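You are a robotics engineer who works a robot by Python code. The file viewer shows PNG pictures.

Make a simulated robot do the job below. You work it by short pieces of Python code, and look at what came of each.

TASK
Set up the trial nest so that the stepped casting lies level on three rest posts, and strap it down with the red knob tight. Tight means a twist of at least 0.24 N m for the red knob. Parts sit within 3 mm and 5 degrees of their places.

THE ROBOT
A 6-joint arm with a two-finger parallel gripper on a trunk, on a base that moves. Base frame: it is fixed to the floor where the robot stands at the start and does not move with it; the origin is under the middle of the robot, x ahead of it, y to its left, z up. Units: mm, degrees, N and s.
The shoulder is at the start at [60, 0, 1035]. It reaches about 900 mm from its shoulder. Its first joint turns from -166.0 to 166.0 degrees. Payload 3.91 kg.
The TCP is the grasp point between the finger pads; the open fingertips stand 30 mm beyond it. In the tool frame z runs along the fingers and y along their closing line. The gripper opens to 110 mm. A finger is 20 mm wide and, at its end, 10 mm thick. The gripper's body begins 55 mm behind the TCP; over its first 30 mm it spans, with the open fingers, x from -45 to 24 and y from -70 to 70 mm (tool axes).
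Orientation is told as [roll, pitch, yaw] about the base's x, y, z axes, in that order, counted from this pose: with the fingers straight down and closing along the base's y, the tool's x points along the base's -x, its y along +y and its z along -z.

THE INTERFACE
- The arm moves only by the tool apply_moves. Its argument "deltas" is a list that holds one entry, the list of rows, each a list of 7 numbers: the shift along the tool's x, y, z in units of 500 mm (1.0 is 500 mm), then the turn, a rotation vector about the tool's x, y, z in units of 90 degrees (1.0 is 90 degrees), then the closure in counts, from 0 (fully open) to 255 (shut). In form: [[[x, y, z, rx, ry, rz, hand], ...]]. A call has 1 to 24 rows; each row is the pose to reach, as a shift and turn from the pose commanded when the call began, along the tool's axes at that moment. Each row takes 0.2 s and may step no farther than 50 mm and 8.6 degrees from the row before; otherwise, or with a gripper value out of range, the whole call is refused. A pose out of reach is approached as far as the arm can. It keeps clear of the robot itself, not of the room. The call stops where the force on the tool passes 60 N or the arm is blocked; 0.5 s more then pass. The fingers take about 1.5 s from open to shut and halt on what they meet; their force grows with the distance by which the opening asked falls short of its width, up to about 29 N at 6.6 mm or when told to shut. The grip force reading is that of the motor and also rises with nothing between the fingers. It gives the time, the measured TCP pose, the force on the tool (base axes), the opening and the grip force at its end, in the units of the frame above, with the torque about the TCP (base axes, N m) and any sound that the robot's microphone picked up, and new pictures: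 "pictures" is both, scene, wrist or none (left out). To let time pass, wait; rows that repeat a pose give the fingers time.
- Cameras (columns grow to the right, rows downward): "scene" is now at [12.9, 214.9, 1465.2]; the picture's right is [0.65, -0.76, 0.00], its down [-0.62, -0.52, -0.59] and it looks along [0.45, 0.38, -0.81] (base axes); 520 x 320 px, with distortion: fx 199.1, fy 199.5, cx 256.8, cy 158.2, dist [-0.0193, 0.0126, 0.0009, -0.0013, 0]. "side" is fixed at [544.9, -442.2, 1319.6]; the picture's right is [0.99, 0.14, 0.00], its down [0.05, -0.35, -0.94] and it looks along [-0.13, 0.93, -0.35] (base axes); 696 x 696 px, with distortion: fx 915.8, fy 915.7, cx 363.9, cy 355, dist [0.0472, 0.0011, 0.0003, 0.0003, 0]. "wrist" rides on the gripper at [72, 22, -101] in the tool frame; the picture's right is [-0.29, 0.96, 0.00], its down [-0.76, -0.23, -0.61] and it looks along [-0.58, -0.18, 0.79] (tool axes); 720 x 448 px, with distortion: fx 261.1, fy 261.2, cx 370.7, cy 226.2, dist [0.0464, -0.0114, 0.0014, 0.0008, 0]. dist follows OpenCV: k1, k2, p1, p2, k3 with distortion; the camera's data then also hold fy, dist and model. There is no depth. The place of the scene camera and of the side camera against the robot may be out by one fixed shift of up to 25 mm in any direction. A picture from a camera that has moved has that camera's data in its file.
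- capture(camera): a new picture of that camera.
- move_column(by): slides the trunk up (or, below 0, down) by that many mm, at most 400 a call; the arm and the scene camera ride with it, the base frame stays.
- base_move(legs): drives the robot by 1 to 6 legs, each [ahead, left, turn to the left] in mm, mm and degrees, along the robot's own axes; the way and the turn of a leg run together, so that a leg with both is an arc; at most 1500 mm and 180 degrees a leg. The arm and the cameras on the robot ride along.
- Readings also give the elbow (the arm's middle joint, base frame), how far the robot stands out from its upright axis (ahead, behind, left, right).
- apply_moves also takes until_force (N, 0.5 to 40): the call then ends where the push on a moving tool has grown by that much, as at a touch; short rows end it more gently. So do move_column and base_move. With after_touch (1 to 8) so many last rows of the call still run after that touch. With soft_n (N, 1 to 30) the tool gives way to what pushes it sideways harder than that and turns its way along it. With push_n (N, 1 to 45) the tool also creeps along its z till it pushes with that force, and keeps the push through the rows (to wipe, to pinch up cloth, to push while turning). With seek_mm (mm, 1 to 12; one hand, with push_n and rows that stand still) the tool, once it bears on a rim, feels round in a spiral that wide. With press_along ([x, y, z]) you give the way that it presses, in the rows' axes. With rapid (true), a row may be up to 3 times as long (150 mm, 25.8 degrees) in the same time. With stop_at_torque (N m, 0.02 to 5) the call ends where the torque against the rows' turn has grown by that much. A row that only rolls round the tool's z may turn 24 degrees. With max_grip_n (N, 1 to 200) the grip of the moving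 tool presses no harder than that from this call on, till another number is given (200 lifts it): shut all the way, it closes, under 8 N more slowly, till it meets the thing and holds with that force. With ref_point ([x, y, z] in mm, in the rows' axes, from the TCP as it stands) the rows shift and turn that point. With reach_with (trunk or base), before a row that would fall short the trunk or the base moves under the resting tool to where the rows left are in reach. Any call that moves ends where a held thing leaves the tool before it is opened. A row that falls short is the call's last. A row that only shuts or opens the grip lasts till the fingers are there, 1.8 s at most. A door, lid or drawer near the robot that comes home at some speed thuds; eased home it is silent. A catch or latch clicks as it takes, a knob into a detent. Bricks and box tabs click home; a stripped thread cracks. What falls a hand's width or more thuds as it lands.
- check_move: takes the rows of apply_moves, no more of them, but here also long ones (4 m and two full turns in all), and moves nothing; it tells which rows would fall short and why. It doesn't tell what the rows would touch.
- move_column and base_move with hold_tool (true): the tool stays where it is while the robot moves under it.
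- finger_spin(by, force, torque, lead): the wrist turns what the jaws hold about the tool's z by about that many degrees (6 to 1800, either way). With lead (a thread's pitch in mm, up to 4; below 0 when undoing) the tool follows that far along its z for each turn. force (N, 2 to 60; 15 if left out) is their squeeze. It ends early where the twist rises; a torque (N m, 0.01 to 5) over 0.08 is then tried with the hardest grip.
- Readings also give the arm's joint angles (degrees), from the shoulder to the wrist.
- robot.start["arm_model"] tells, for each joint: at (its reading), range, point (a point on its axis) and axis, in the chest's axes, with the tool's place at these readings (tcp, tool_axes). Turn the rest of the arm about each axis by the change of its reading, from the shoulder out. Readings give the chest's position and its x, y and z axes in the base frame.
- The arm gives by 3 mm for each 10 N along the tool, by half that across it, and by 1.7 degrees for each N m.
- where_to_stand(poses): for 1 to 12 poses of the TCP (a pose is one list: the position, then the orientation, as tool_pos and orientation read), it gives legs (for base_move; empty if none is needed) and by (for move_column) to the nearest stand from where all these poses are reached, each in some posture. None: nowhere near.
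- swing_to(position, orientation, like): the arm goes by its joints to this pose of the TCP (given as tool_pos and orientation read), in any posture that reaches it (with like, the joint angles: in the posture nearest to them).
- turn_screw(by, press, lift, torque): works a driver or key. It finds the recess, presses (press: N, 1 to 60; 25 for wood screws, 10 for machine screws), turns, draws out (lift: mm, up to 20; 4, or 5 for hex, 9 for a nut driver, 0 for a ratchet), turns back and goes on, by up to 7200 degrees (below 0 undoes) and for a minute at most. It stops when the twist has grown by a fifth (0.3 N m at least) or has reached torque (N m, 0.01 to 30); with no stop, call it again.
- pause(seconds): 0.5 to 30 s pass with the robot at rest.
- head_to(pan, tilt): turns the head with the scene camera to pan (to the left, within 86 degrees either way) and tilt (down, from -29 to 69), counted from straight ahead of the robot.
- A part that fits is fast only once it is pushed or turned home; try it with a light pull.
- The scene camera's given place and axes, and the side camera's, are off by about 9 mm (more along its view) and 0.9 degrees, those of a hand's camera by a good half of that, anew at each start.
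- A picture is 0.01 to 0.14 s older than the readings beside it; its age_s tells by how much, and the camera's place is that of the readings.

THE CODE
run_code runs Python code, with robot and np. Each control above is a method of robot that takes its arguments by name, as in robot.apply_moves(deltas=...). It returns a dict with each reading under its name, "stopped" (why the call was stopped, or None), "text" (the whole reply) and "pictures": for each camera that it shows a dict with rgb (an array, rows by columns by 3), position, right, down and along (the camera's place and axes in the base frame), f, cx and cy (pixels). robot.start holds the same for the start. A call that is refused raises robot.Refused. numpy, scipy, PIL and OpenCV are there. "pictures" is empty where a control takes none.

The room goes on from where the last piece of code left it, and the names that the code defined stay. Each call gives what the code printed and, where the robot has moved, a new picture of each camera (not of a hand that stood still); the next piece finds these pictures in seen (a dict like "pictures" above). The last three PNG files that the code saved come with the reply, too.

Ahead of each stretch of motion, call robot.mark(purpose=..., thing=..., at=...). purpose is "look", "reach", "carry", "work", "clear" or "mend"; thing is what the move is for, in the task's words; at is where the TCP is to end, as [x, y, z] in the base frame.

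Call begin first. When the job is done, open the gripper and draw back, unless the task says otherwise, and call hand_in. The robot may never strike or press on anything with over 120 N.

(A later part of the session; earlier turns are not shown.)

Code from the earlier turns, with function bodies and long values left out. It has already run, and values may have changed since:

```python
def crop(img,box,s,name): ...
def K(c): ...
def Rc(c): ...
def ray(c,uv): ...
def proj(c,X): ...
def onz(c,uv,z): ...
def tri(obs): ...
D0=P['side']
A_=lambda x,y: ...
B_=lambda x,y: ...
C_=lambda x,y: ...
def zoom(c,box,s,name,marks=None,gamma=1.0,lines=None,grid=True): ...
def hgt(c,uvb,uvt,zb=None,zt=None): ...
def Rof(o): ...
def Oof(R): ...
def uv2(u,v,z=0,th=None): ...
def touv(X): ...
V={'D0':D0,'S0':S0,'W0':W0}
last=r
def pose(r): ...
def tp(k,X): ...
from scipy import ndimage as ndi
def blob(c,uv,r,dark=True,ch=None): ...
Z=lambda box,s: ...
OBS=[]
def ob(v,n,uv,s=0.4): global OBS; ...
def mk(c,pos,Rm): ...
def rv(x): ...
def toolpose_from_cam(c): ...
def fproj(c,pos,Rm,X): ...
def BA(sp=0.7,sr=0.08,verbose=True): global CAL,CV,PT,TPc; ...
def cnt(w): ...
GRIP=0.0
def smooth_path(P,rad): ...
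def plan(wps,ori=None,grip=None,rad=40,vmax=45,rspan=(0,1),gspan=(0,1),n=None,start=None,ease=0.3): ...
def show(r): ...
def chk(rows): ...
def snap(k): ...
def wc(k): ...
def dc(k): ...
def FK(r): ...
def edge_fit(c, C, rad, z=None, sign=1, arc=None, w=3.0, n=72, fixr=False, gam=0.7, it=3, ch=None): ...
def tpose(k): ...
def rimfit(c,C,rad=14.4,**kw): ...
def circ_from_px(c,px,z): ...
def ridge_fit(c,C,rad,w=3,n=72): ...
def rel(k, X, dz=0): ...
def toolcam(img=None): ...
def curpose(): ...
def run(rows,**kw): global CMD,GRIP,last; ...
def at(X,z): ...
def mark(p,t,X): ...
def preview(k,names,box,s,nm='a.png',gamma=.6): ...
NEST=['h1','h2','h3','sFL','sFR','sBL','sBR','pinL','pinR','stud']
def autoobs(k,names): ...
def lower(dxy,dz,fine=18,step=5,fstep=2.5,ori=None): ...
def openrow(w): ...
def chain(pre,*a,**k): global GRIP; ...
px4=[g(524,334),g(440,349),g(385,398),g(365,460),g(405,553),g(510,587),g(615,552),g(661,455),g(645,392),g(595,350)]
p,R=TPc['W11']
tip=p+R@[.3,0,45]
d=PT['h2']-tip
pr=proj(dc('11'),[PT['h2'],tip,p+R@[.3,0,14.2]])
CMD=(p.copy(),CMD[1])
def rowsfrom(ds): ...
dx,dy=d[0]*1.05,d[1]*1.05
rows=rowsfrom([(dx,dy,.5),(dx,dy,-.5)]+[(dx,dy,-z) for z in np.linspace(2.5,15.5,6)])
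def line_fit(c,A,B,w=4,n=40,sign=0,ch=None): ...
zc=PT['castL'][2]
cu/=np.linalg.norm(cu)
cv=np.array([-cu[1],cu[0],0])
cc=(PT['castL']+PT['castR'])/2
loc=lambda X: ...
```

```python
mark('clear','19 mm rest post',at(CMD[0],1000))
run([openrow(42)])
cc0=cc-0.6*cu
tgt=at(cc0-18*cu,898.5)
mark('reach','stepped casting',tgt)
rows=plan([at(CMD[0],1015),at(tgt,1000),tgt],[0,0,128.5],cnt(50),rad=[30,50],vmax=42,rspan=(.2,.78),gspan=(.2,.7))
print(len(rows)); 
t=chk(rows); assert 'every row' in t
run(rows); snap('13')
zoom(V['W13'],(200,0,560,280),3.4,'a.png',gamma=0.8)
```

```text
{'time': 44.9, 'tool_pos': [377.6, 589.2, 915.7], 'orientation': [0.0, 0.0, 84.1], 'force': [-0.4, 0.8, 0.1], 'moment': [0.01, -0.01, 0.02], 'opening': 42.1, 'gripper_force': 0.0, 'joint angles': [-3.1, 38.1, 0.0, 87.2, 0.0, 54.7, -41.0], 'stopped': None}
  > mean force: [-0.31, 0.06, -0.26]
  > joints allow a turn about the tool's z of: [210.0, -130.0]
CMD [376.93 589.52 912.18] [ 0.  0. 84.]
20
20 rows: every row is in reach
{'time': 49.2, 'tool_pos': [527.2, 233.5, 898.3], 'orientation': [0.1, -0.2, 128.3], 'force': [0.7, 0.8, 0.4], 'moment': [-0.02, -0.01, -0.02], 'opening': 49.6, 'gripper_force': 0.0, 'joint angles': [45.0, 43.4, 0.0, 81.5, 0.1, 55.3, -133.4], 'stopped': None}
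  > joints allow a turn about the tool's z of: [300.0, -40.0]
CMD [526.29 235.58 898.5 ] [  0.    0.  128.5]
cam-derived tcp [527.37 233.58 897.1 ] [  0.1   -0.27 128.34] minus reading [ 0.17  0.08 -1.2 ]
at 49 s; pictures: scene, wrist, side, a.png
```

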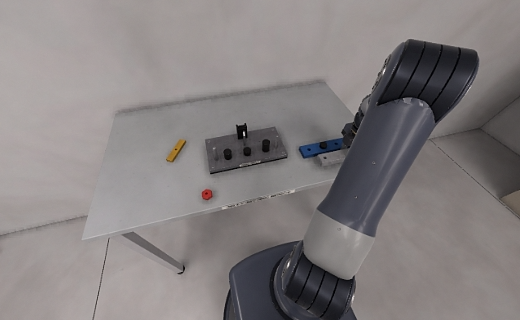

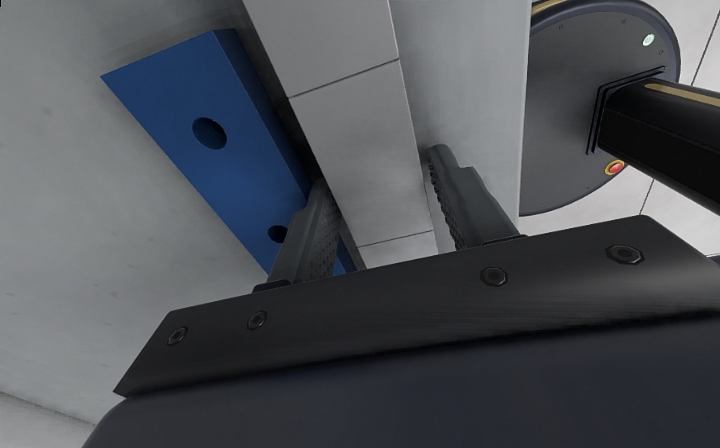

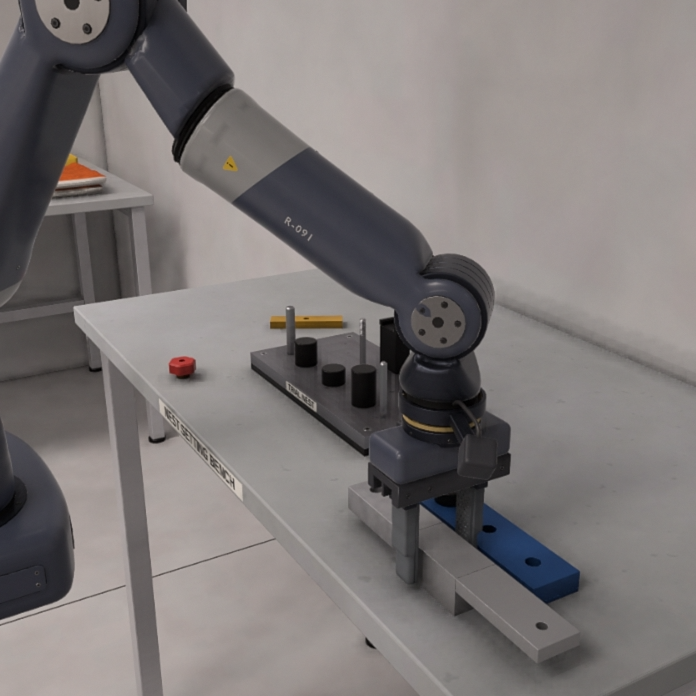

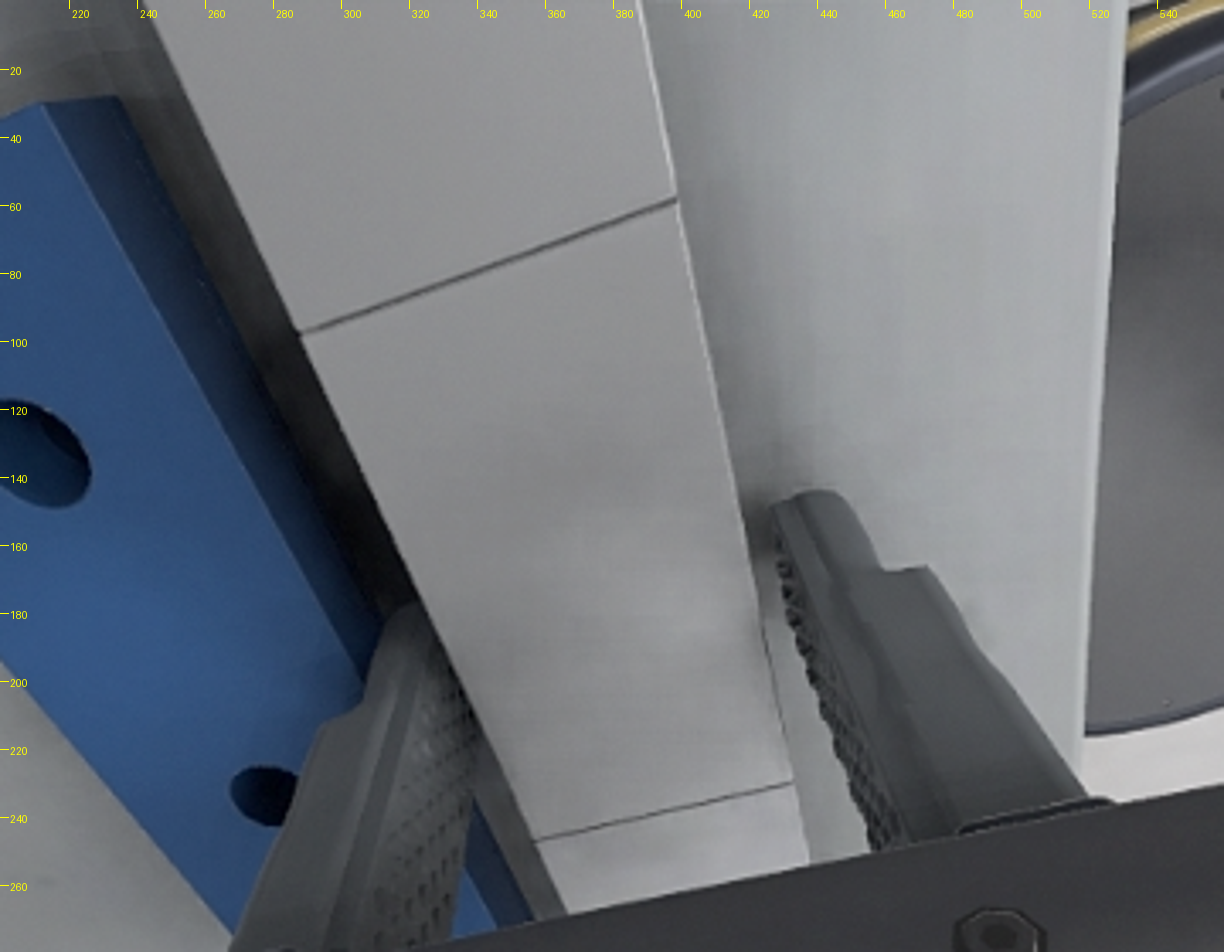

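```python
a=Z((200,0),3.4)
seam13=[a(298,334),a(677,199),a(535,842),a(793,781)]
tc=toolcam(V['W13']['rgb'])
for z in (3,4,5,6):
    G=np.array([onz(tc,u,z) for u in seam13]); print(z,G[:,:2].tolist(),G.mean(0))
for k,n,u in [('13','smRb',seam13[0]),('13','smRf',seam13[1]),('13','smLb',seam13[2]),('13','smLf',seam13[3])]: ob('W'+k,n,u,.7)
b=Z((400,0),3.5)
for k,n,u in [('6','smLb',b(183,405)),('6','smLf',b(462,14)),('9','smRb',b(110,342)),('9','smLb',b(553,622)),('9','smLf',b(872,338))]: ob('W'+k,n,u,.7)
BA(sp=1.2,sr=.1,verbose=False)
p,R=TPc['W13']; print(p,Oof(R)); 
for n in ['castL','castR','smLb','smLf','smRb']: print(n,PT[n],R.T@(PT[n]-p))
```

```text
3 [[53.127036141583474, -19.79347457740351], [53.21017488785638, 19.31243748569566], [-20.106076258497225, -19.44624741375026], [-19.466200985505566, 19.530004030583918]] [16.69 -0.1   3.  ]
4 [[52.998117996397184, -20.1373345629713], [53.08210269007982, 19.36648517251907], [-20.980150717901708, -19.786574318379873], [-20.333764631913624, 19.586265484914577]] [16.19 -0.24  4.  ]
5 [[52.869199851210894, -20.48119454853909], [52.95403049230326, 19.420532859342483], [-21.85422517730619, -20.126901223009487], [-21.201328278321697, 19.642526939245236]] [15.69 -0.39  5.  ]
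6 [[52.7402817060246, -20.825054534106886], [52.8259582945267, 19.474580546165893], [-22.72829963671066, -20.467228127639093], [-22.068891924729755, 19.6987883935759]] [15.19 -0.53  6.  ]
cost 37.1 n 156 mount [-6.21 -7.99  5.7   1.03 -0.02  0.06] +- [0.35 0.29 0.39 0.12 0.1  0.09] side [13.12  1.6   1.11  0.35 -0.06 -0.08]
big [('T', (-10, 55, 30), [-0.2, 1.5]), ('T', (10, -28.4, 30), [0.5, -1.1]), ('T', (-10, -28.4, 30), [1.5, 1.1]), ('T', (10, 28.4, 30), [-1.4, -0.1]), ('T', (10, -14.9, 30), [0.6, -1.1]), ('T', (10, 14.9, 30), [-1.9, -0.0]), ('SW0', (-10, -55, 30), [2.4, -0.7]), ('SW1', (10, -55, 30), [-1.1, -0.3]), ('SW2', (10, -28.4, 30), [-1.8, -0.6])]
[527.7  233.86 897.51] [  0.1   -0.23 128.32]
castL [465.41 311.88 893.25] [-99.81   0.48   4.65]
castR [610.11 130.07 893.11] [132.55  -0.31   3.87]
smLb [530.51 261.88 894.23] [-20.23 -19.58   3.33]
smLf [499.78 237.58 893.83] [-20.22  19.6    3.79]
smRb [576.16 204.46 894.32] [ 53.12 -19.79   2.94]
at 49 s; pictures: none, as the robot has not moved
```

```python
def ang(a,b): d=PT[b]-PT[a]; return np.degrees(np.arctan2(d[0],-d[1]))
print([round(ang(*x),2) for x in [('h1','h3'),('sFL','sFR'),('sBL','sBR'),('pinL','pinR')]])
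NA=np.mean([ang('sFL','sFR'),ang('sBL','sBR'),ang('h1','h3')]); nu=uv2(1,0,0,NA); nv=uv2(0,1,0,NA); nc=(PT['h1']+PT['h2']+PT['h3'])/3
for n in NEST+['q3']: print(n,np.array([(PT[n]-nc)@nu,(PT[n]-nc)@nv,PT[n][2]-nc[2]]))
mark('reach','stepped casting',CMD[0])
run([[0.,0,0,0,0,0,255.]])
assert 36<last['opening']<42
CMD=(p.copy(),CMD[1])
hov=at(nc-16.4*nu,985)
mark('carry','stepped casting',at(hov,941))
rows=plan([at(CMD[0],1008),at(hov,1008),hov],[0,0,NA+90+.1],rad=[45,20],vmax=36); print(len(rows))
run(rows); snap('14')
preview('14',NEST,(60,0,600,290),2.4)
zoom(V['D14'],(250,260,450,440),6,'b.png',gamma=.7)
```

```text
[np.float64(38.7), np.float64(38.71), np.float64(38.62), np.float64(38.82)]
h1 [-73.85  -0.03   0.09]
h2 [-0.08  0.   -0.14]
h3 [73.93  0.03  0.06]
sFL [-135.18  -31.87    0.27]
sFR [134.92 -31.71   0.15]
sBL [-135.13  100.55    0.08]
sBR [134.98 100.27   0.12]
pinL [-115.54   -0.85   65.86]
pinR [115.92  -0.27  66.02]
stud [-0.02 41.62 75.85]
q3 [73.85  0.13 43.41]
{'time': 50.0, 'tool_pos': [526.7, 234.8, 898.1], 'orientation': [0.1, -0.2, 128.3], 'force': [0.7, 0.9, 1.1], 'moment': [-0.01, -0.08, 0.0], 'opening': 40.0, 'gripper_force': 29.1, 'joint angles': [44.9, 43.3, 0.0, 81.4, 0.1, 55.4, -133.3], 'stopped': None}
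  > mean force: [0.14, 0.58, 0.76]
  > joints allow a turn about the tool's z of: [300.0, -40.0]
CMD [526.29 235.58 898.5 ] [  0.    0.  128.5]
21
{'time': 54.5, 'tool_pos': [364.9, 604.1, 985.5], 'orientation': [0.0, 0.1, 128.6], 'force': [-0.4, -0.9, -6.2], 'moment': [-0.02, 0.03, 0.02], 'opening': 40.0, 'gripper_force': 29.3, 'joint angles': [-5.5, 31.9, 0.0, 82.9, -0.1, 65.2, -83.1], 'stopped': None}
  > joints allow a turn about the tool's z of: [250.0, -90.0]
CMD [366.86 601.92 985.  ] [  0.     0.   128.77]
cam-derived tcp [363.83 603.56 984.83] [  0.05   0.2  128.6 ] minus reading [-1.07 -0.54 -0.67]
{'h1': [394.5, 192.1], 'h2': [369.9, 105.4], 'h3': [328.9, -40.7], 'sFL': [440.4, 235.2], 'sFR': [346.4, -282.1], 'sBL': [317.8, 262.1], 'sBR': [76.0, -129.0], 'pinL': [414.4, 280.5], 'pinR': [237.8, -287.8], 'stud': [291.5, 169.7]}
at 55 s; pictures: scene, wrist, side, a.png, b.png
```

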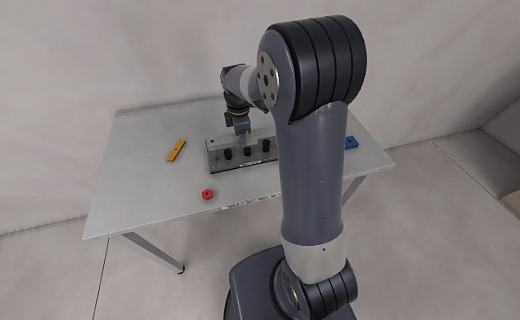

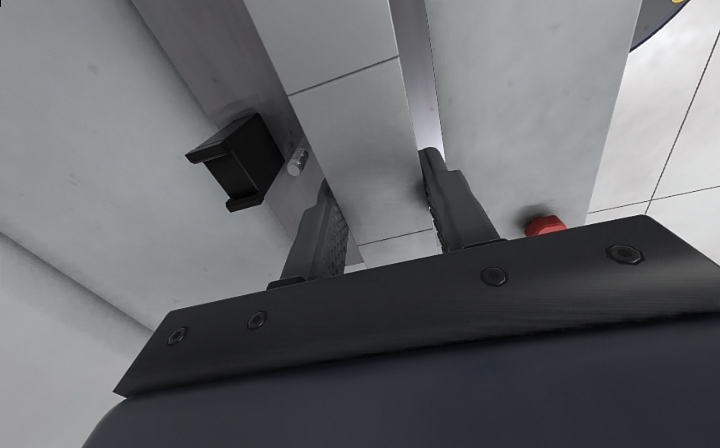

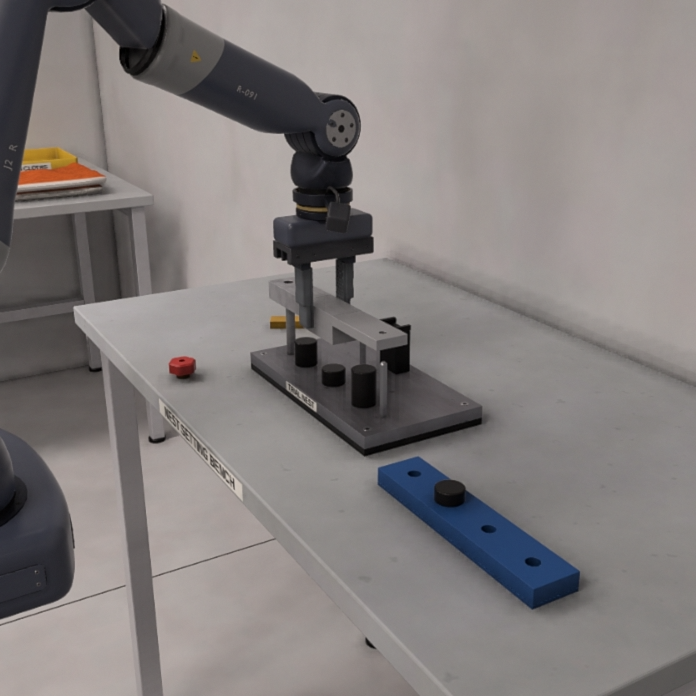

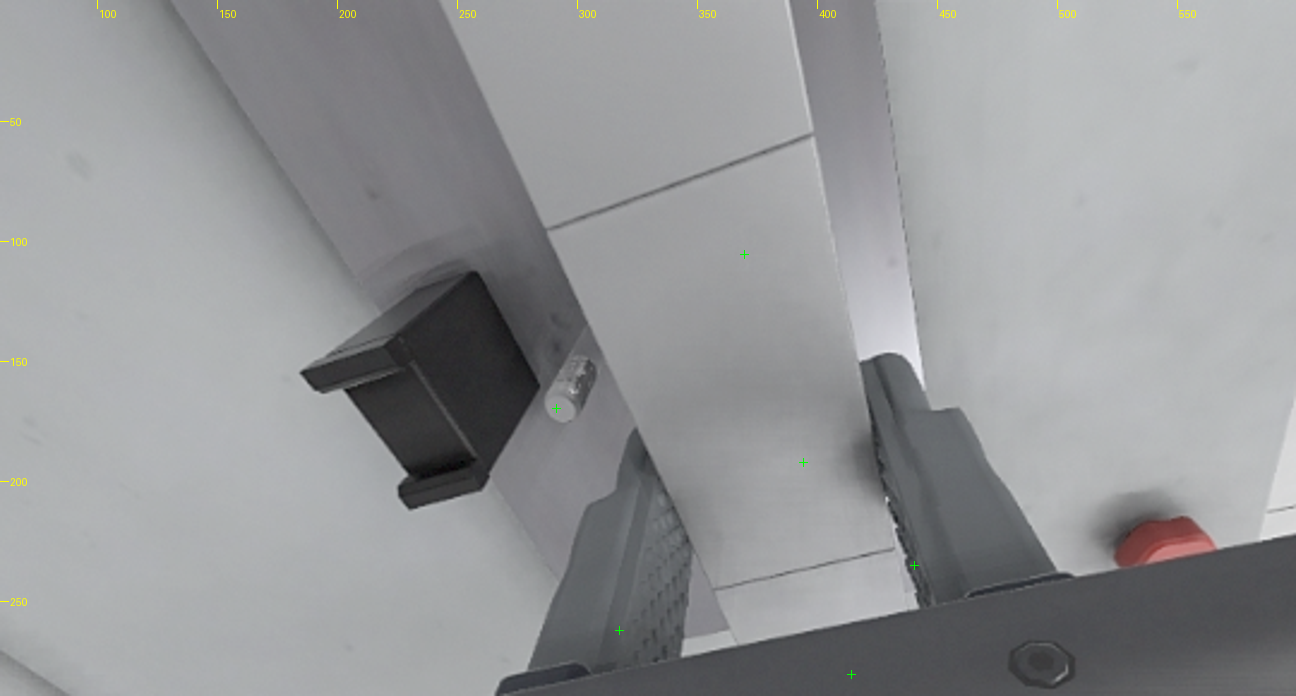

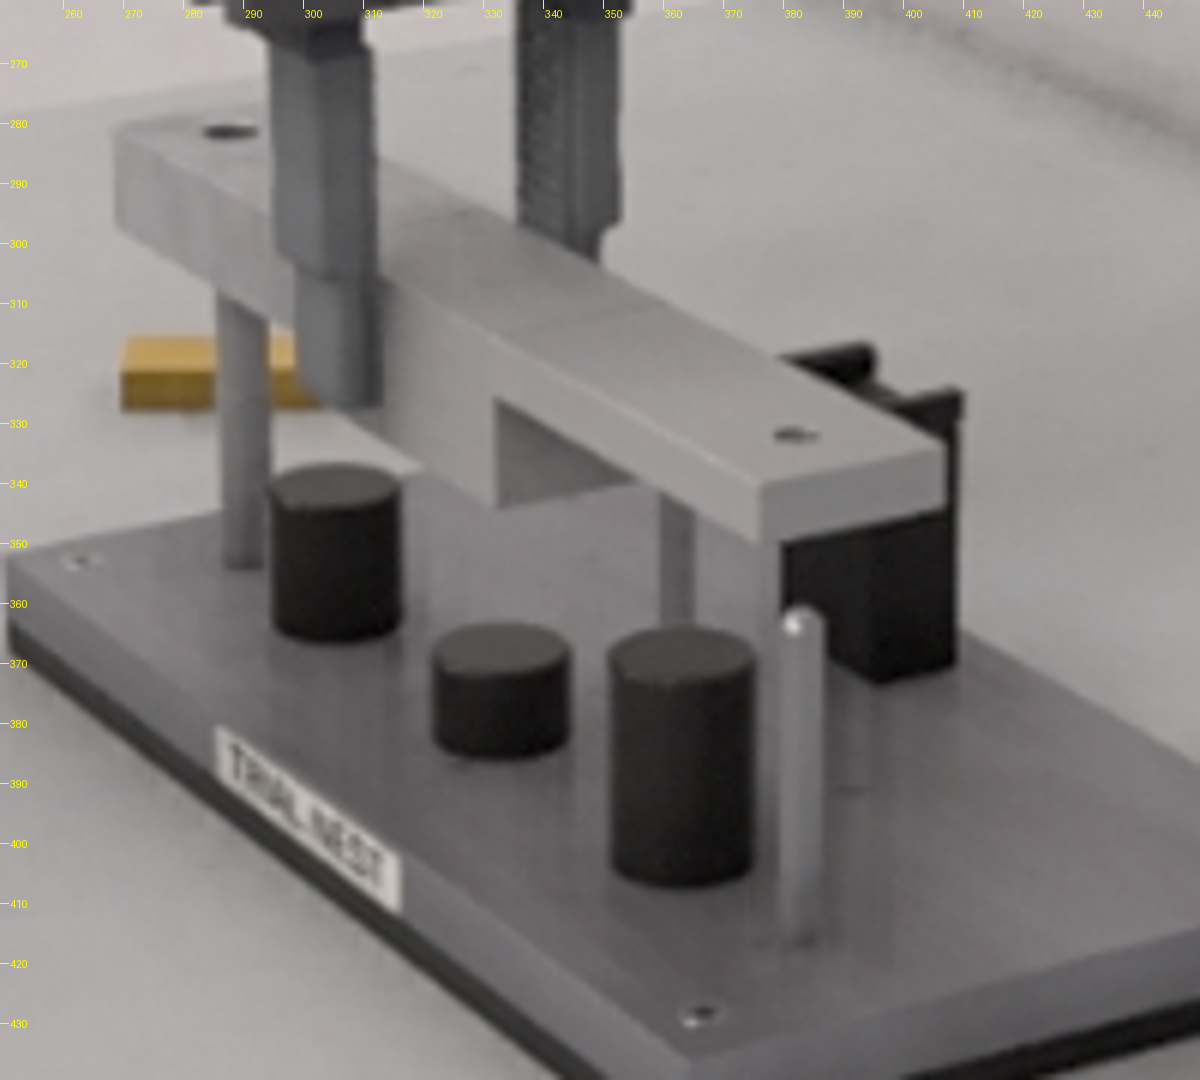

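```python
zoom(V['W14'],(175,100,325,220),8,'a.png',gamma=.55)
zoom(V['W7'],(160,160,290,275),9,'b.png',gamma=.5)
zoom(V['W14'],(270,30,460,270),4.5,'c.png',gamma=1.2)
```

```text
at 55 s; pictures: a.png, b.png, c.png
```

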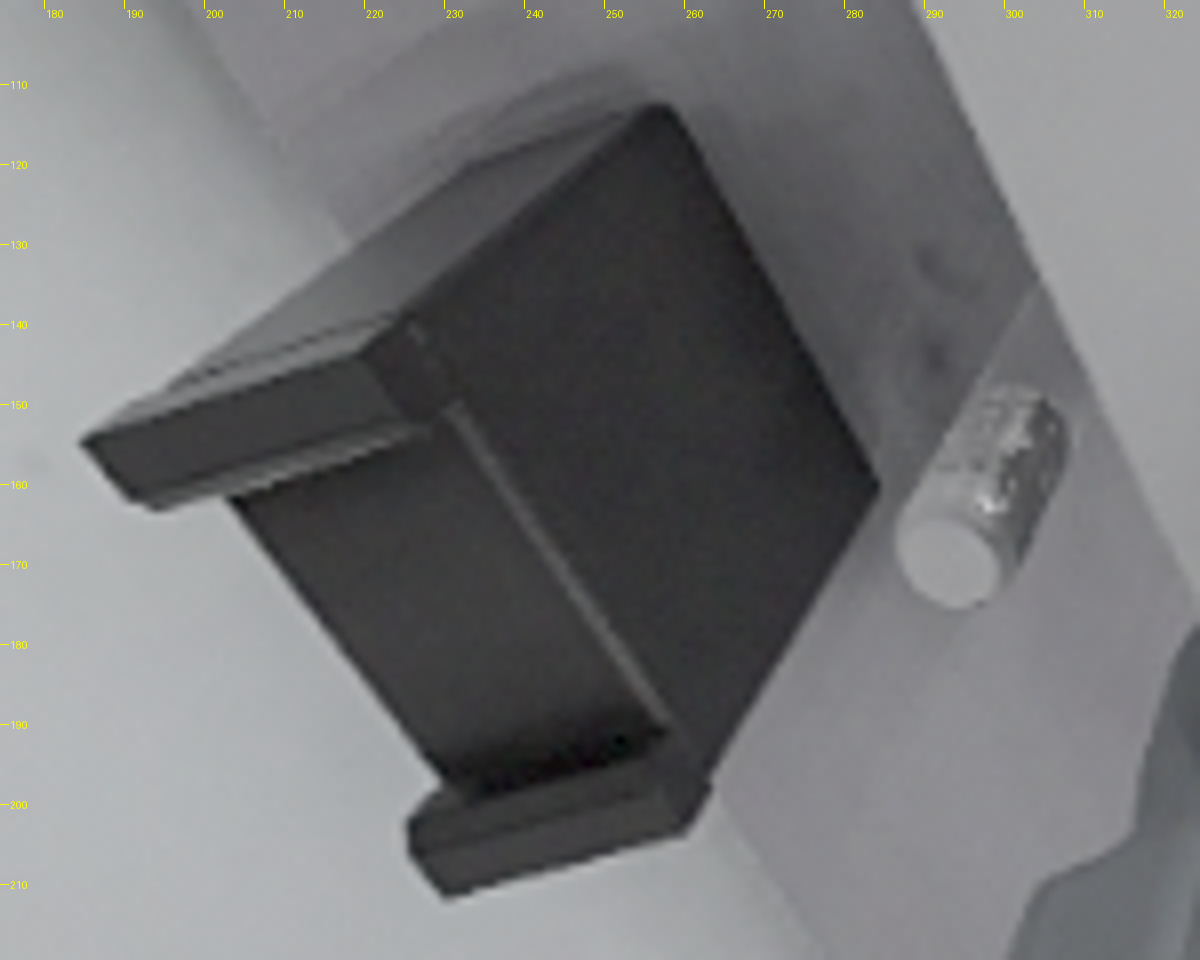

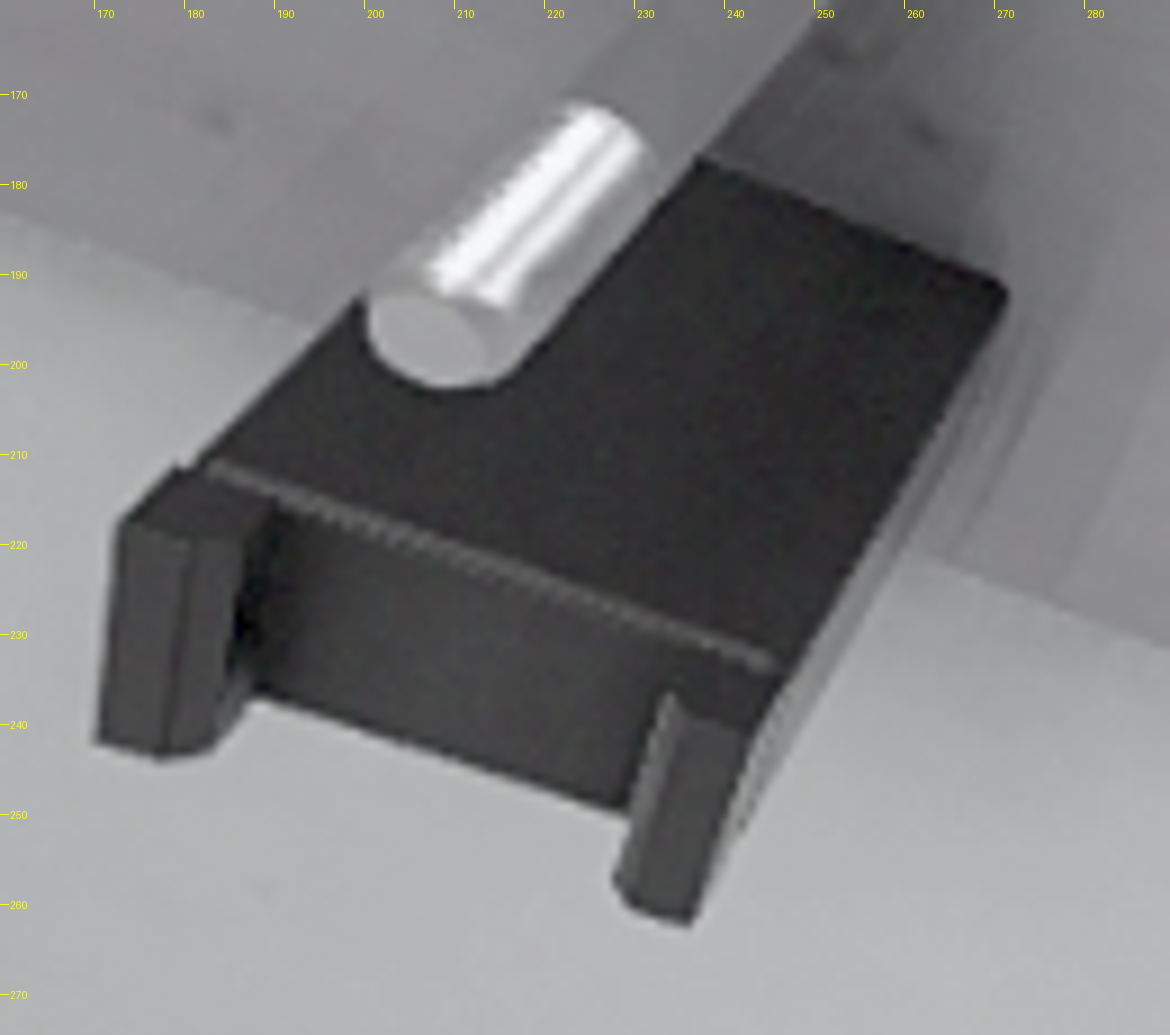

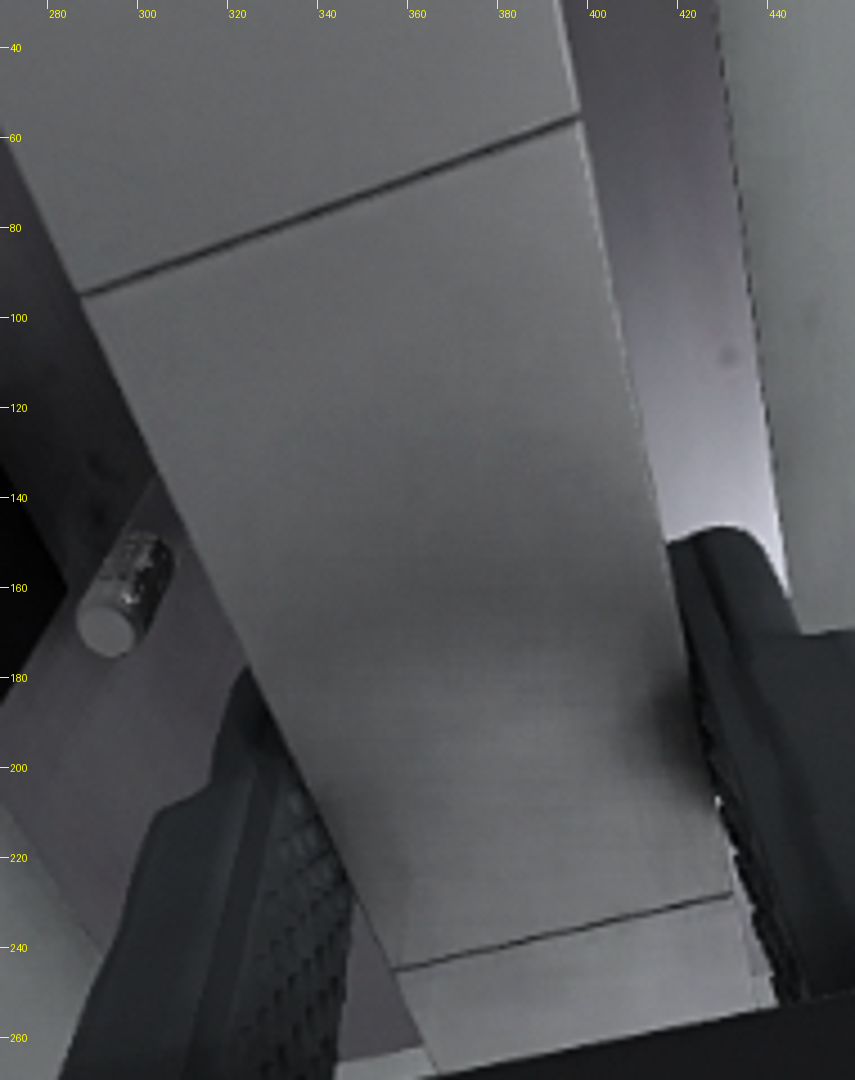

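```python
a=Z((175,100),8); b=Z((160,160),9); e=Z((85,215),9)
for n,u14,u7 in [('stud',(948,565),(427,336)),('eRb',(80,441),(94,742)),('eRf',(357,351),(116,524)),('eLb',(446,899),(692,928)),('eLf',(686,835),(754,727)),('bL',(880,488),(1008,288)),('bR',(665,102),(697,157))]:
    ob('W14',n,a(*u14),.4 if n=='stud' else .6); ob('W7',n,b(*u7),.4 if n=='stud' else .6)
ob('W8','eRb',e(99,965),.7); ob('W8','eRf',e(62,724),.7)
ob('W10','pinR',Z((90,15),8)(196,290),.8)
BA(sp=1.2,sr=.1,verbose=False)
NA=np.mean([ang('sFL','sFR'),ang('sBL','sBR'),ang('h1','h3')]); nu=uv2(1,0,0,NA); nv=uv2(0,1,0,NA); nc=(PT['h1']+PT['h2']+PT['h3'])/3
nl=lambda X:np.c_[(np.atleast_2d(X)-nc)@nu,(np.atleast_2d(X)-nc)@nv,(np.atleast_2d(X)-nc)[:,2]]
for n in ['pinL','pinR','stud','eRb','eRf','eLb','eLf','bL','bR']: print(n,nl(PT[n]))
for k,u0,u1 in [('14',-60,50),('7',-130,-20),('10',-120,10),('4',-50,130)]:
    G,E=line_fit(wc(k),nc+u0*nu-41.5*nv,nc+u1*nu-41.5*nv,w=3,sign=0); L=nl(G); print(k,'front edge',np.polyfit(L[:,0],L[:,1],1)*[57.3,1],np.median(L[:,1]),np.std(L[:,1]))
p,R=TPc['W14']; print(nl(p),Oof(R),NA)
c_=Z((270,30),4.5); seam14=[c_(81,296),c_(579,116),c_(394,971),c_(733,893)]
tc=toolcam(V['W14']['rgb'])
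for z in (3.3,4,4.7):
    G=np.array([onz(tc,u,z) for u in seam14]); print(z,G[:,:2].round(2).tolist(),G.mean(0),nl(p+R@G.mean(0)))
for y in (-20,20):
  for k in ['13','14']:
    G,E=line_fit(toolcam(V['W'+k]['rgb']),[12,y,3.6],[70,y,3.6],w=3); print(k,y,np.polyfit(G[:,0],G[:,1],1)*[57.3,1])
f=Z((250,260),6)
for nm,uv,u in [('L',f(230,131),-115.7),('R',f(797,435),115.7)]:
    o,d=ray(dc('14'),uv); 
    for v in (-1,0,1):
        X=nc+u*nu+v*nv; t=np.dot(X[:2]-o[:2],d[:2])/np.dot(d[:2],d[:2]); print(nm,v,nl(o+t*d))
print(proj(dc('14'),[PT['pinL'],PT['pinR'],nc-115.7*nu,nc+115.7*nu]),f(244,563),f(802,613),f(797,943))
```

```text
cost 55.5 n 170 mount [-6.3  -7.88  5.62  0.99  0.02  0.09] +- [0.35 0.29 0.38 0.12 0.09 0.09] side [13.48  1.91  1.4   0.38 -0.04 -0.11]
big [('W14', 'bR', [-0.8, 1.3]), ('W7', 'bR', [-0.0, -5.0]), ('T', (-10, 55, 30), [-0.2, 1.6]), ('T', (10, -28.4, 30), [0.5, -1.1]), ('T', (-10, -28.4, 30), [1.5, 1.1]), ('T', (10, 28.4, 30), [-1.4, -0.1]), ('T', (10, -14.9, 30), [0.6, -1.1]), ('T', (10, 14.9, 30), [-1.9, 0.0]), ('SW0', (-10, -55, 30), [2.3, -0.6]), ('SW1', (10, -55, 30), [-1.1, -0.3]), ('SW2', (10, -28.4, 30), [-1.8, -0.6])]
pinL [[-115.56   -0.68   65.74]]
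pinR [[115.82  -0.08  65.87]]
stud [[ 0.09 42.07 75.82]]
eRb [[19.65 99.31 62.99]]
eRf [[19.8  77.93 62.79]]
eLb [[-19.79  99.51  62.67]]
eLf [[-19.62  78.06  62.27]]
bL [[-18.95  79.14   0.47]]
bR [[ 15.13  91.9  -23.67]]
14 front edge [  0.69 -42.12] -42.65749106745669 1.0517418419147537
7 front edge [  0.16 -41.06] -41.16965212067724 0.7970198209744601
10 front edge [  0.11 -41.58] -41.638280272478795 0.7252868885078994
4 front edge [  0.08 -41.58] -41.43592397131343 0.8860011330850147
[[-19.01   0.45 103.26]] [ -0.05   0.13 128.63] 38.711648921553405
3.3 [[53.74, -19.4], [53.91, 19.41], [-19.18, -19.01], [-18.9, 19.54]] [17.39  0.13  3.3 ] [[ -1.61   0.29 100.  ]]
4 [[53.65, -19.64], [53.82, 19.44], [-19.78, -19.25], [-19.5, 19.57]] [17.05  0.03  4.  ] [[-1.95  0.39 99.3 ]]
4.7 [[53.57, -19.87], [53.74, 19.48], [-20.38, -19.48], [-20.1, 19.61]] [16.71 -0.07  4.7 ] [[-2.29  0.49 98.6 ]]
13 -20 [ -0.18 -19.79]
14 -20 [ -0.23 -19.49]
13 20 [-0.21 19.8 ]
14 20 [-0.26 19.82]
L -1 [[-115.72   -1.05  100.19]]
L 0 [[-116.11   -0.85  100.06]]
L 1 [[-116.51   -0.66   99.93]]
R -1 [[115.78  -0.87 101.29]]
R 0 [[115.33  -0.59 101.1 ]]
R 1 [[114.88  -0.31 100.91]]
[[288.98 306.6 ]
 [382.78 361.95]
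 [290.92 353.28]
 [382.45 415.87]] (290.1666666666667, 353.3333333333333) (383.16666666666663, 361.6666666666667) (382.33333333333337, 416.66666666666663)
at 55 s; pictures: none, as the robot has not moved
```

```python
OBS=[o for o in OBS if o[1]!='bR']; BA(sp=1.2,sr=.1,verbose=False)
nc=(PT['h1']+PT['h2']+PT['h3'])/3
p,R=TPc['W14']; cen=nl(p+R@[17.2,0.05,3.7])[0]; print(cen)
d=(0.1-cen[0])*nu+(-0.1)*nv; print(d)
CMD=(p.copy(),CMD[1])
rows=lower(d[:2],cen[2]-55.3+2.5,fine=40,step=2.5,fstep=2.2,ori=Oof(CMD[1])+[0,0,-.15]); print(len(rows))
run(rows,until_force=4); snap('15')
zoom(V['D15'],(250,270,450,450),6,'b.png',gamma=.7)
```

```text
cost 39.1 n 169 mount [-6.26 -7.92  5.64  1.    0.01  0.08] +- [0.35 0.29 0.38 0.12 0.09 0.09] side [13.37  1.8   1.31  0.37 -0.04 -0.1 ]
big [('T', (-10, 55, 30), [-0.3, 1.5]), ('T', (10, -28.4, 30), [0.5, -1.1]), ('T', (-10, -28.4, 30), [1.5, 1.1]), ('T', (10, 28.4, 30), [-1.4, -0.1]), ('T', (10, -14.9, 30), [0.6, -1.1]), ('T', (10, 14.9, 30), [-1.9, 0.0]), ('SW0', (-10, -55, 30), [2.3, -0.6]), ('SW1', (10, -55, 30), [-1.1, -0.3]), ('SW2', (10, -28.4, 30), [-1.8, -0.6])]
[ -1.57  -0.04 100.18]
[ 0.97 -1.37  0.  ]
22
{'time': 56.5, 'tool_pos': [366.3, 601.6, 973.1], 'orientation': [0.0, 0.1, 128.5], 'force': [0.0, 0.4, -6.6], 'moment': [0.01, -0.01, -0.07], 'opening': 40.0, 'gripper_force': 28.8, 'joint angles': [-5.3, 32.8, 0.0, 84.0, -0.1, 63.1, -83.3], 'stopped': "stopped in row 7: the force on the tool changed by as much as was asked; the commanded pose now lies on the row's line, as far along as the tool got"}
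  > joints allow a turn about the tool's z of: [250.0, -80.0]
  > stopped in row 7: the force on the tool changed by as much as was asked; the commanded pose now lies on the row's line, as far along as the tool got
CMD [366.3 601.6 973.1] [  0.     0.   128.62]
cam-derived tcp [364.45 600.2  973.02] [  0.02   0.22 128.55] minus reading [-1.85 -1.4  -0.08]
at 56 s; pictures: scene, wrist, side, b.png
```

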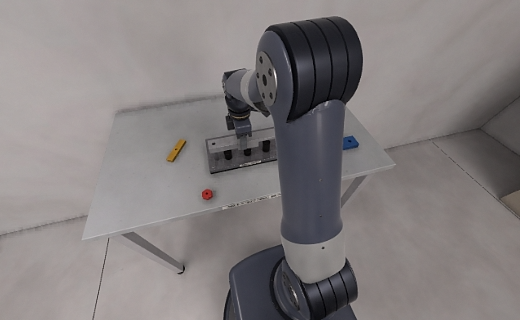

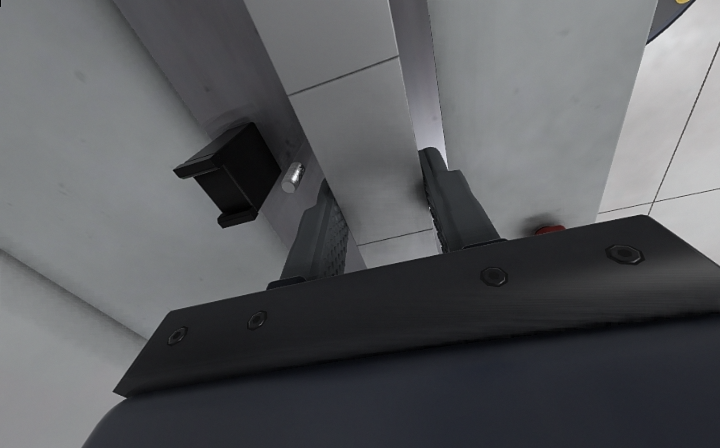

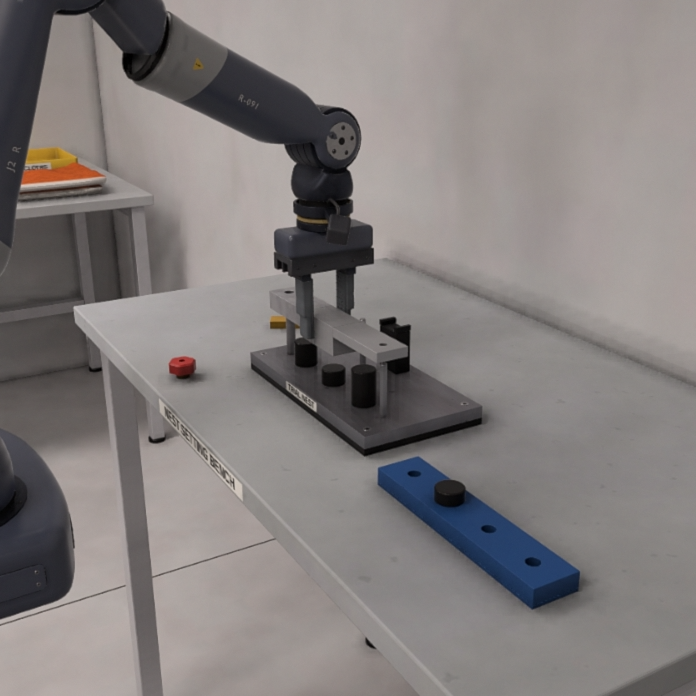

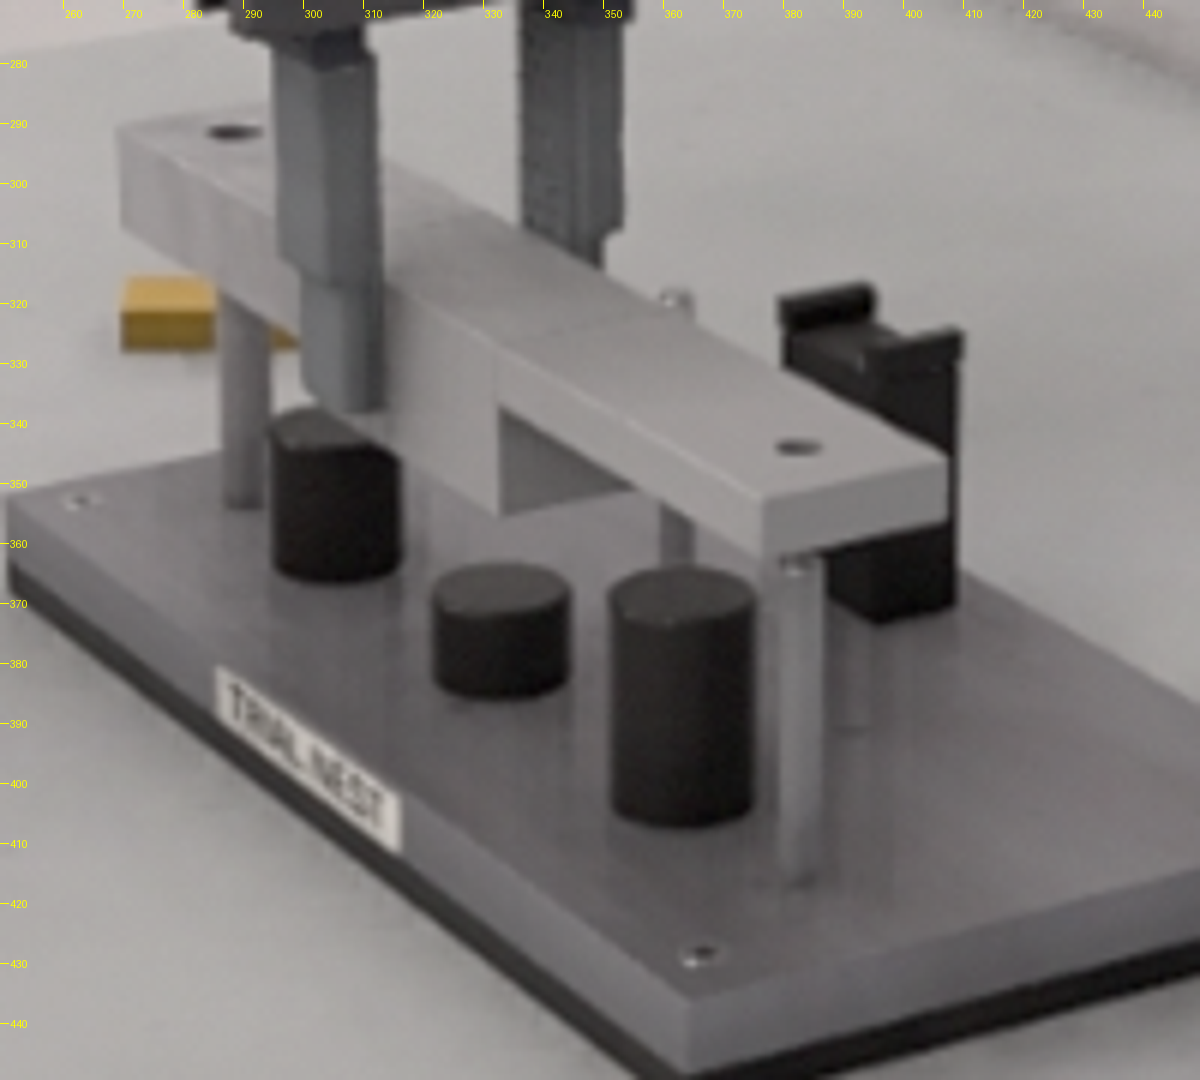

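```python
LM=['stud','eRb','eRf','eLb','eLf','bL']
pr=proj(wc('15'),[PT[n] for n in LM])
zoom(V['W15'],(165,115,315,235),8,'a.png',gamma=.55,marks=pr)
for k in ['14','15']:
    c=dc(k); hl=blob(c,(288,281.3 if k=='14' else 291.5),3.5); hr=blob(c,(382.5,332 if k=='14' else 344),3); print(k,hl,hr)
g_=V['D15']['rgb'].astype(float).mean(2)
def pinc(g,y0,y1,x0,x1):
    pr=g[y0:y1,x0:x1].mean(0); xs=np.arange(0,len(pr)-1,.05); v=ndi.map_coordinates(pr,[xs],order=3,mode='nearest'); d=np.gradient(v); return x0+xs[np.argmin(d)],x0+xs[np.argmax(d)]
g0=D0['rgb'].astype(float).mean(2)
for y in (309,312,329,333,338): a_,b_=pinc(g0,y,y+3,281,299); print('pinL',y+1,(a_+b_)/2,b_-a_)
print(proj(dc('15'),[nc-115.7*nu+[0,0,z] for z in (88,66,45,20)]))
print(proj(dc('15'),[nc+115.7*nu+[0,0,z] for z in (88,66,45,20)]))
zoom(D0,(370,355,395,425),14,'b.png',marks=proj(dc('15'),[nc+115.7*nu+[0,0,z] for z in (66,45,20,0)]))
```

```text
14 (287.7536248023342, 281.86347134680057) (381.9203303869004, 332.1206491812781)
15 (288.51063871358514, 291.8459779996483) (382.5367541648129, 344.04009095852484)
pinL 310 289.85 9.0
pinL 313 289.92499999999995 8.949999999999989
pinL 330 290.525 8.25
pinL 334 290.55 8.600000000000023
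pinL 339 290.775 8.849999999999966
[[288.88 290.23]
 [289.4  306.31]
 [289.9  321.45]
 [290.47 339.24]]
[[382.92 343.21]
 [382.8  361.79]
 [382.69 379.27]
 [382.55 399.74]]
at 56 s; pictures: a.png, b.png
```

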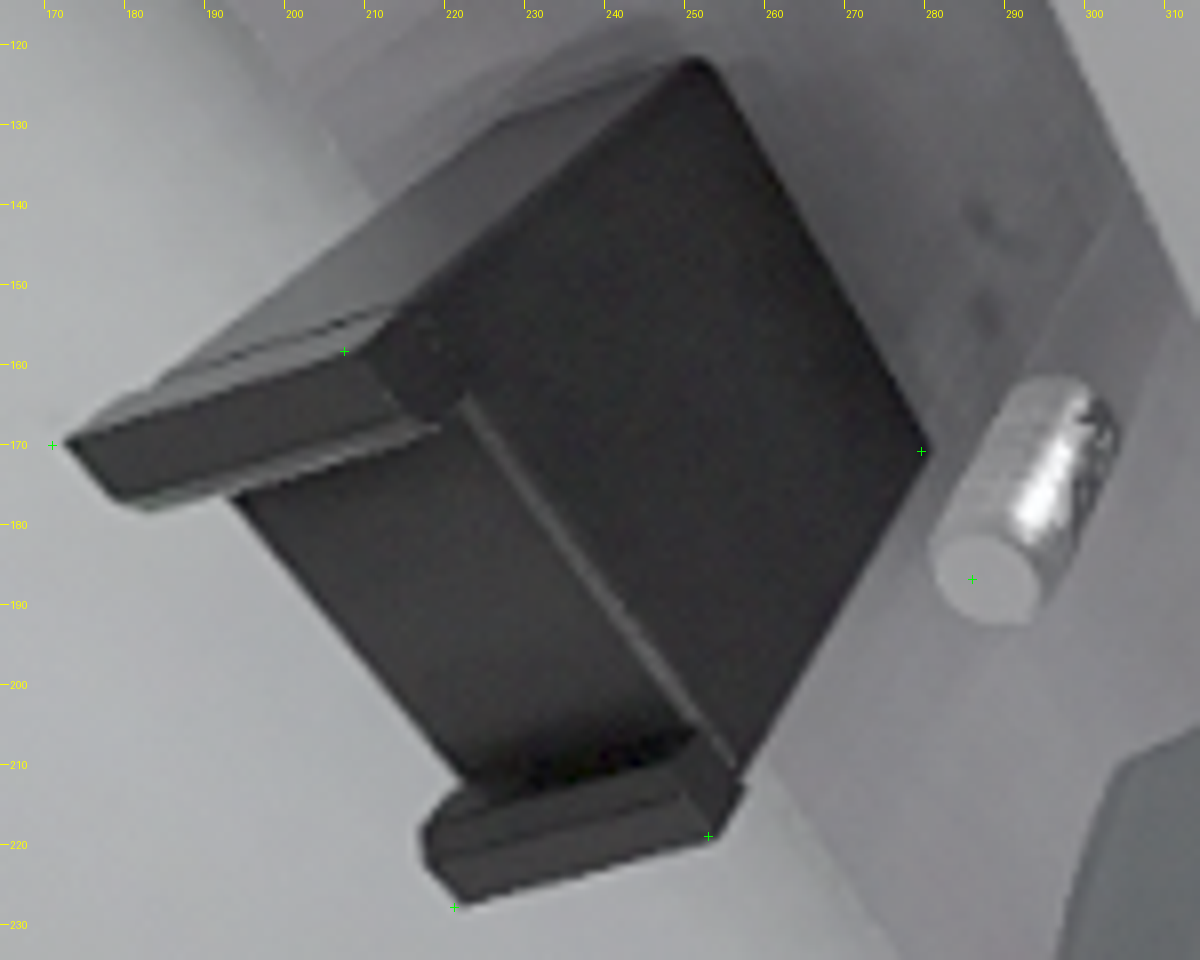

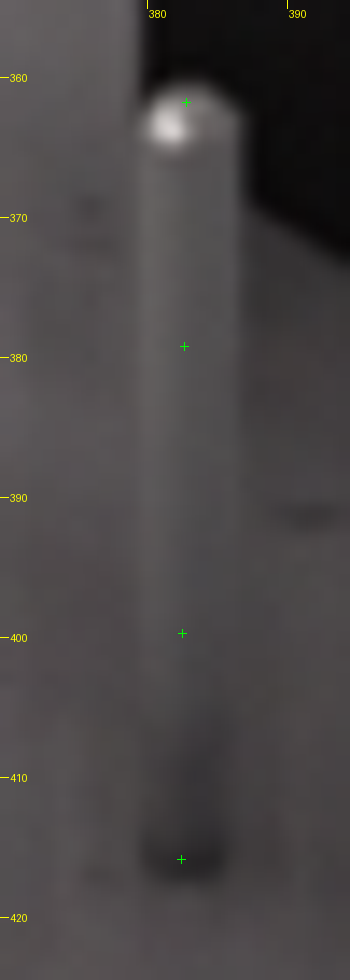

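```python
a=Z((165,115),8)
for n,u in [('stud',(987,581)),('eRb',(63,442)),('eRf',(356,348)),('eLb',(462,908)),('eLf',(717,839)),('bL',(932,448))]: ob('W15',n,a(*u),.4 if n=='stud' else .6)
BA(sp=1.2,sr=.1,verbose=False)
nc=(PT['h1']+PT['h2']+PT['h3'])/3
p,R=TPc['W15']; print(Oof(R),[nl(p+R@[17.2+s*115.7,0.05-s*.45,3.7])[0] for s in(-1,0,1)])
for nm,uv,u in [('L',(288.51-.37,291.85),-115.7),('R',(382.54-.2,344.04),115.7)]:
    o,d=ray(dc('15'),uv); 
    for v in (-1,1):
        X=nc+u*nu+v*nv; t=np.dot(X[:2]-o[:2],d[:2])/np.dot(d[:2],d[:2]); print(nm,v,nl(o+t*d))
```

```text
cost 40.0 n 181 mount [-6.26 -7.93  5.62  1.    0.    0.09] +- [0.35 0.29 0.38 0.12 0.09 0.09] side [13.5   1.86  1.29  0.37 -0.03 -0.1 ]
big [('T', (-10, 55, 30), [-0.3, 1.6]), ('T', (10, -28.4, 30), [0.5, -1.1]), ('T', (-10, -28.4, 30), [1.5, 1.1]), ('T', (10, 28.4, 30), [-1.4, -0.1]), ('T', (10, -14.9, 30), [0.7, -1.1]), ('T', (10, 14.9, 30), [-1.9, 0.0]), ('SW0', (-10, -55, 30), [2.3, -0.6]), ('SW1', (10, -55, 30), [-1.1, -0.3]), ('SW2', (10, -28.4, 30), [-1.8, -0.6])]
[ -0.     0.16 128.54] [array([-114.89,   -1.  ,   87.12]), array([ 0.81, -0.88, 87.43]), array([116.51,  -0.77,  87.75])]
L -1 [[-115.76   -1.13   85.95]]
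L 1 [[-116.55   -0.74   85.68]]
R -1 [[115.82  -0.8   87.22]]
R 1 [[114.92  -0.24  86.82]]
at 56 s; pictures: none, as the robot has not moved
```

```python
CMD=(p.copy(),CMD[1])
d=-0.5*nu+1.05*nv
rows=rowsfrom([(d[0],d[1],0)]+[(d[0],d[1],-z) for z in np.linspace(1.5,34.5,15)])
run(rows,until_force=7); snap('16')
zoom(V['D16'],(250,280,450,460),6,'b.png',gamma=.7)
```

```text
{'time': 60.4, 'tool_pos': [365.9, 602.0, 942.1], 'orientation': [0.0, 0.0, 128.6], 'force': [-2.8, -0.2, -3.8], 'moment': [0.06, 0.08, 0.03], 'opening': 40.0, 'gripper_force': 28.9, 'joint angles': [-5.2, 35.7, 0.0, 85.6, 0.1, 58.7, -83.5], 'stopped': "stopped in row 16: the force on the tool changed by as much as was asked; the commanded pose now lies on the row's line, as far along as the tool got"}
  > joints allow a turn about the tool's z of: [250.0, -90.0]
  > stopped in row 16: the force on the tool changed by as much as was asked; the commanded pose now lies on the row's line, as far along as the tool got
CMD [365.9 602.  942.1] [  0.     0.   128.62]
cam-derived tcp [366.28 601.7  941.62] [  0.14   0.02 128.62] minus reading [ 0.38 -0.3  -0.48]
at 60 s; pictures: scene, wrist, side, b.png
```

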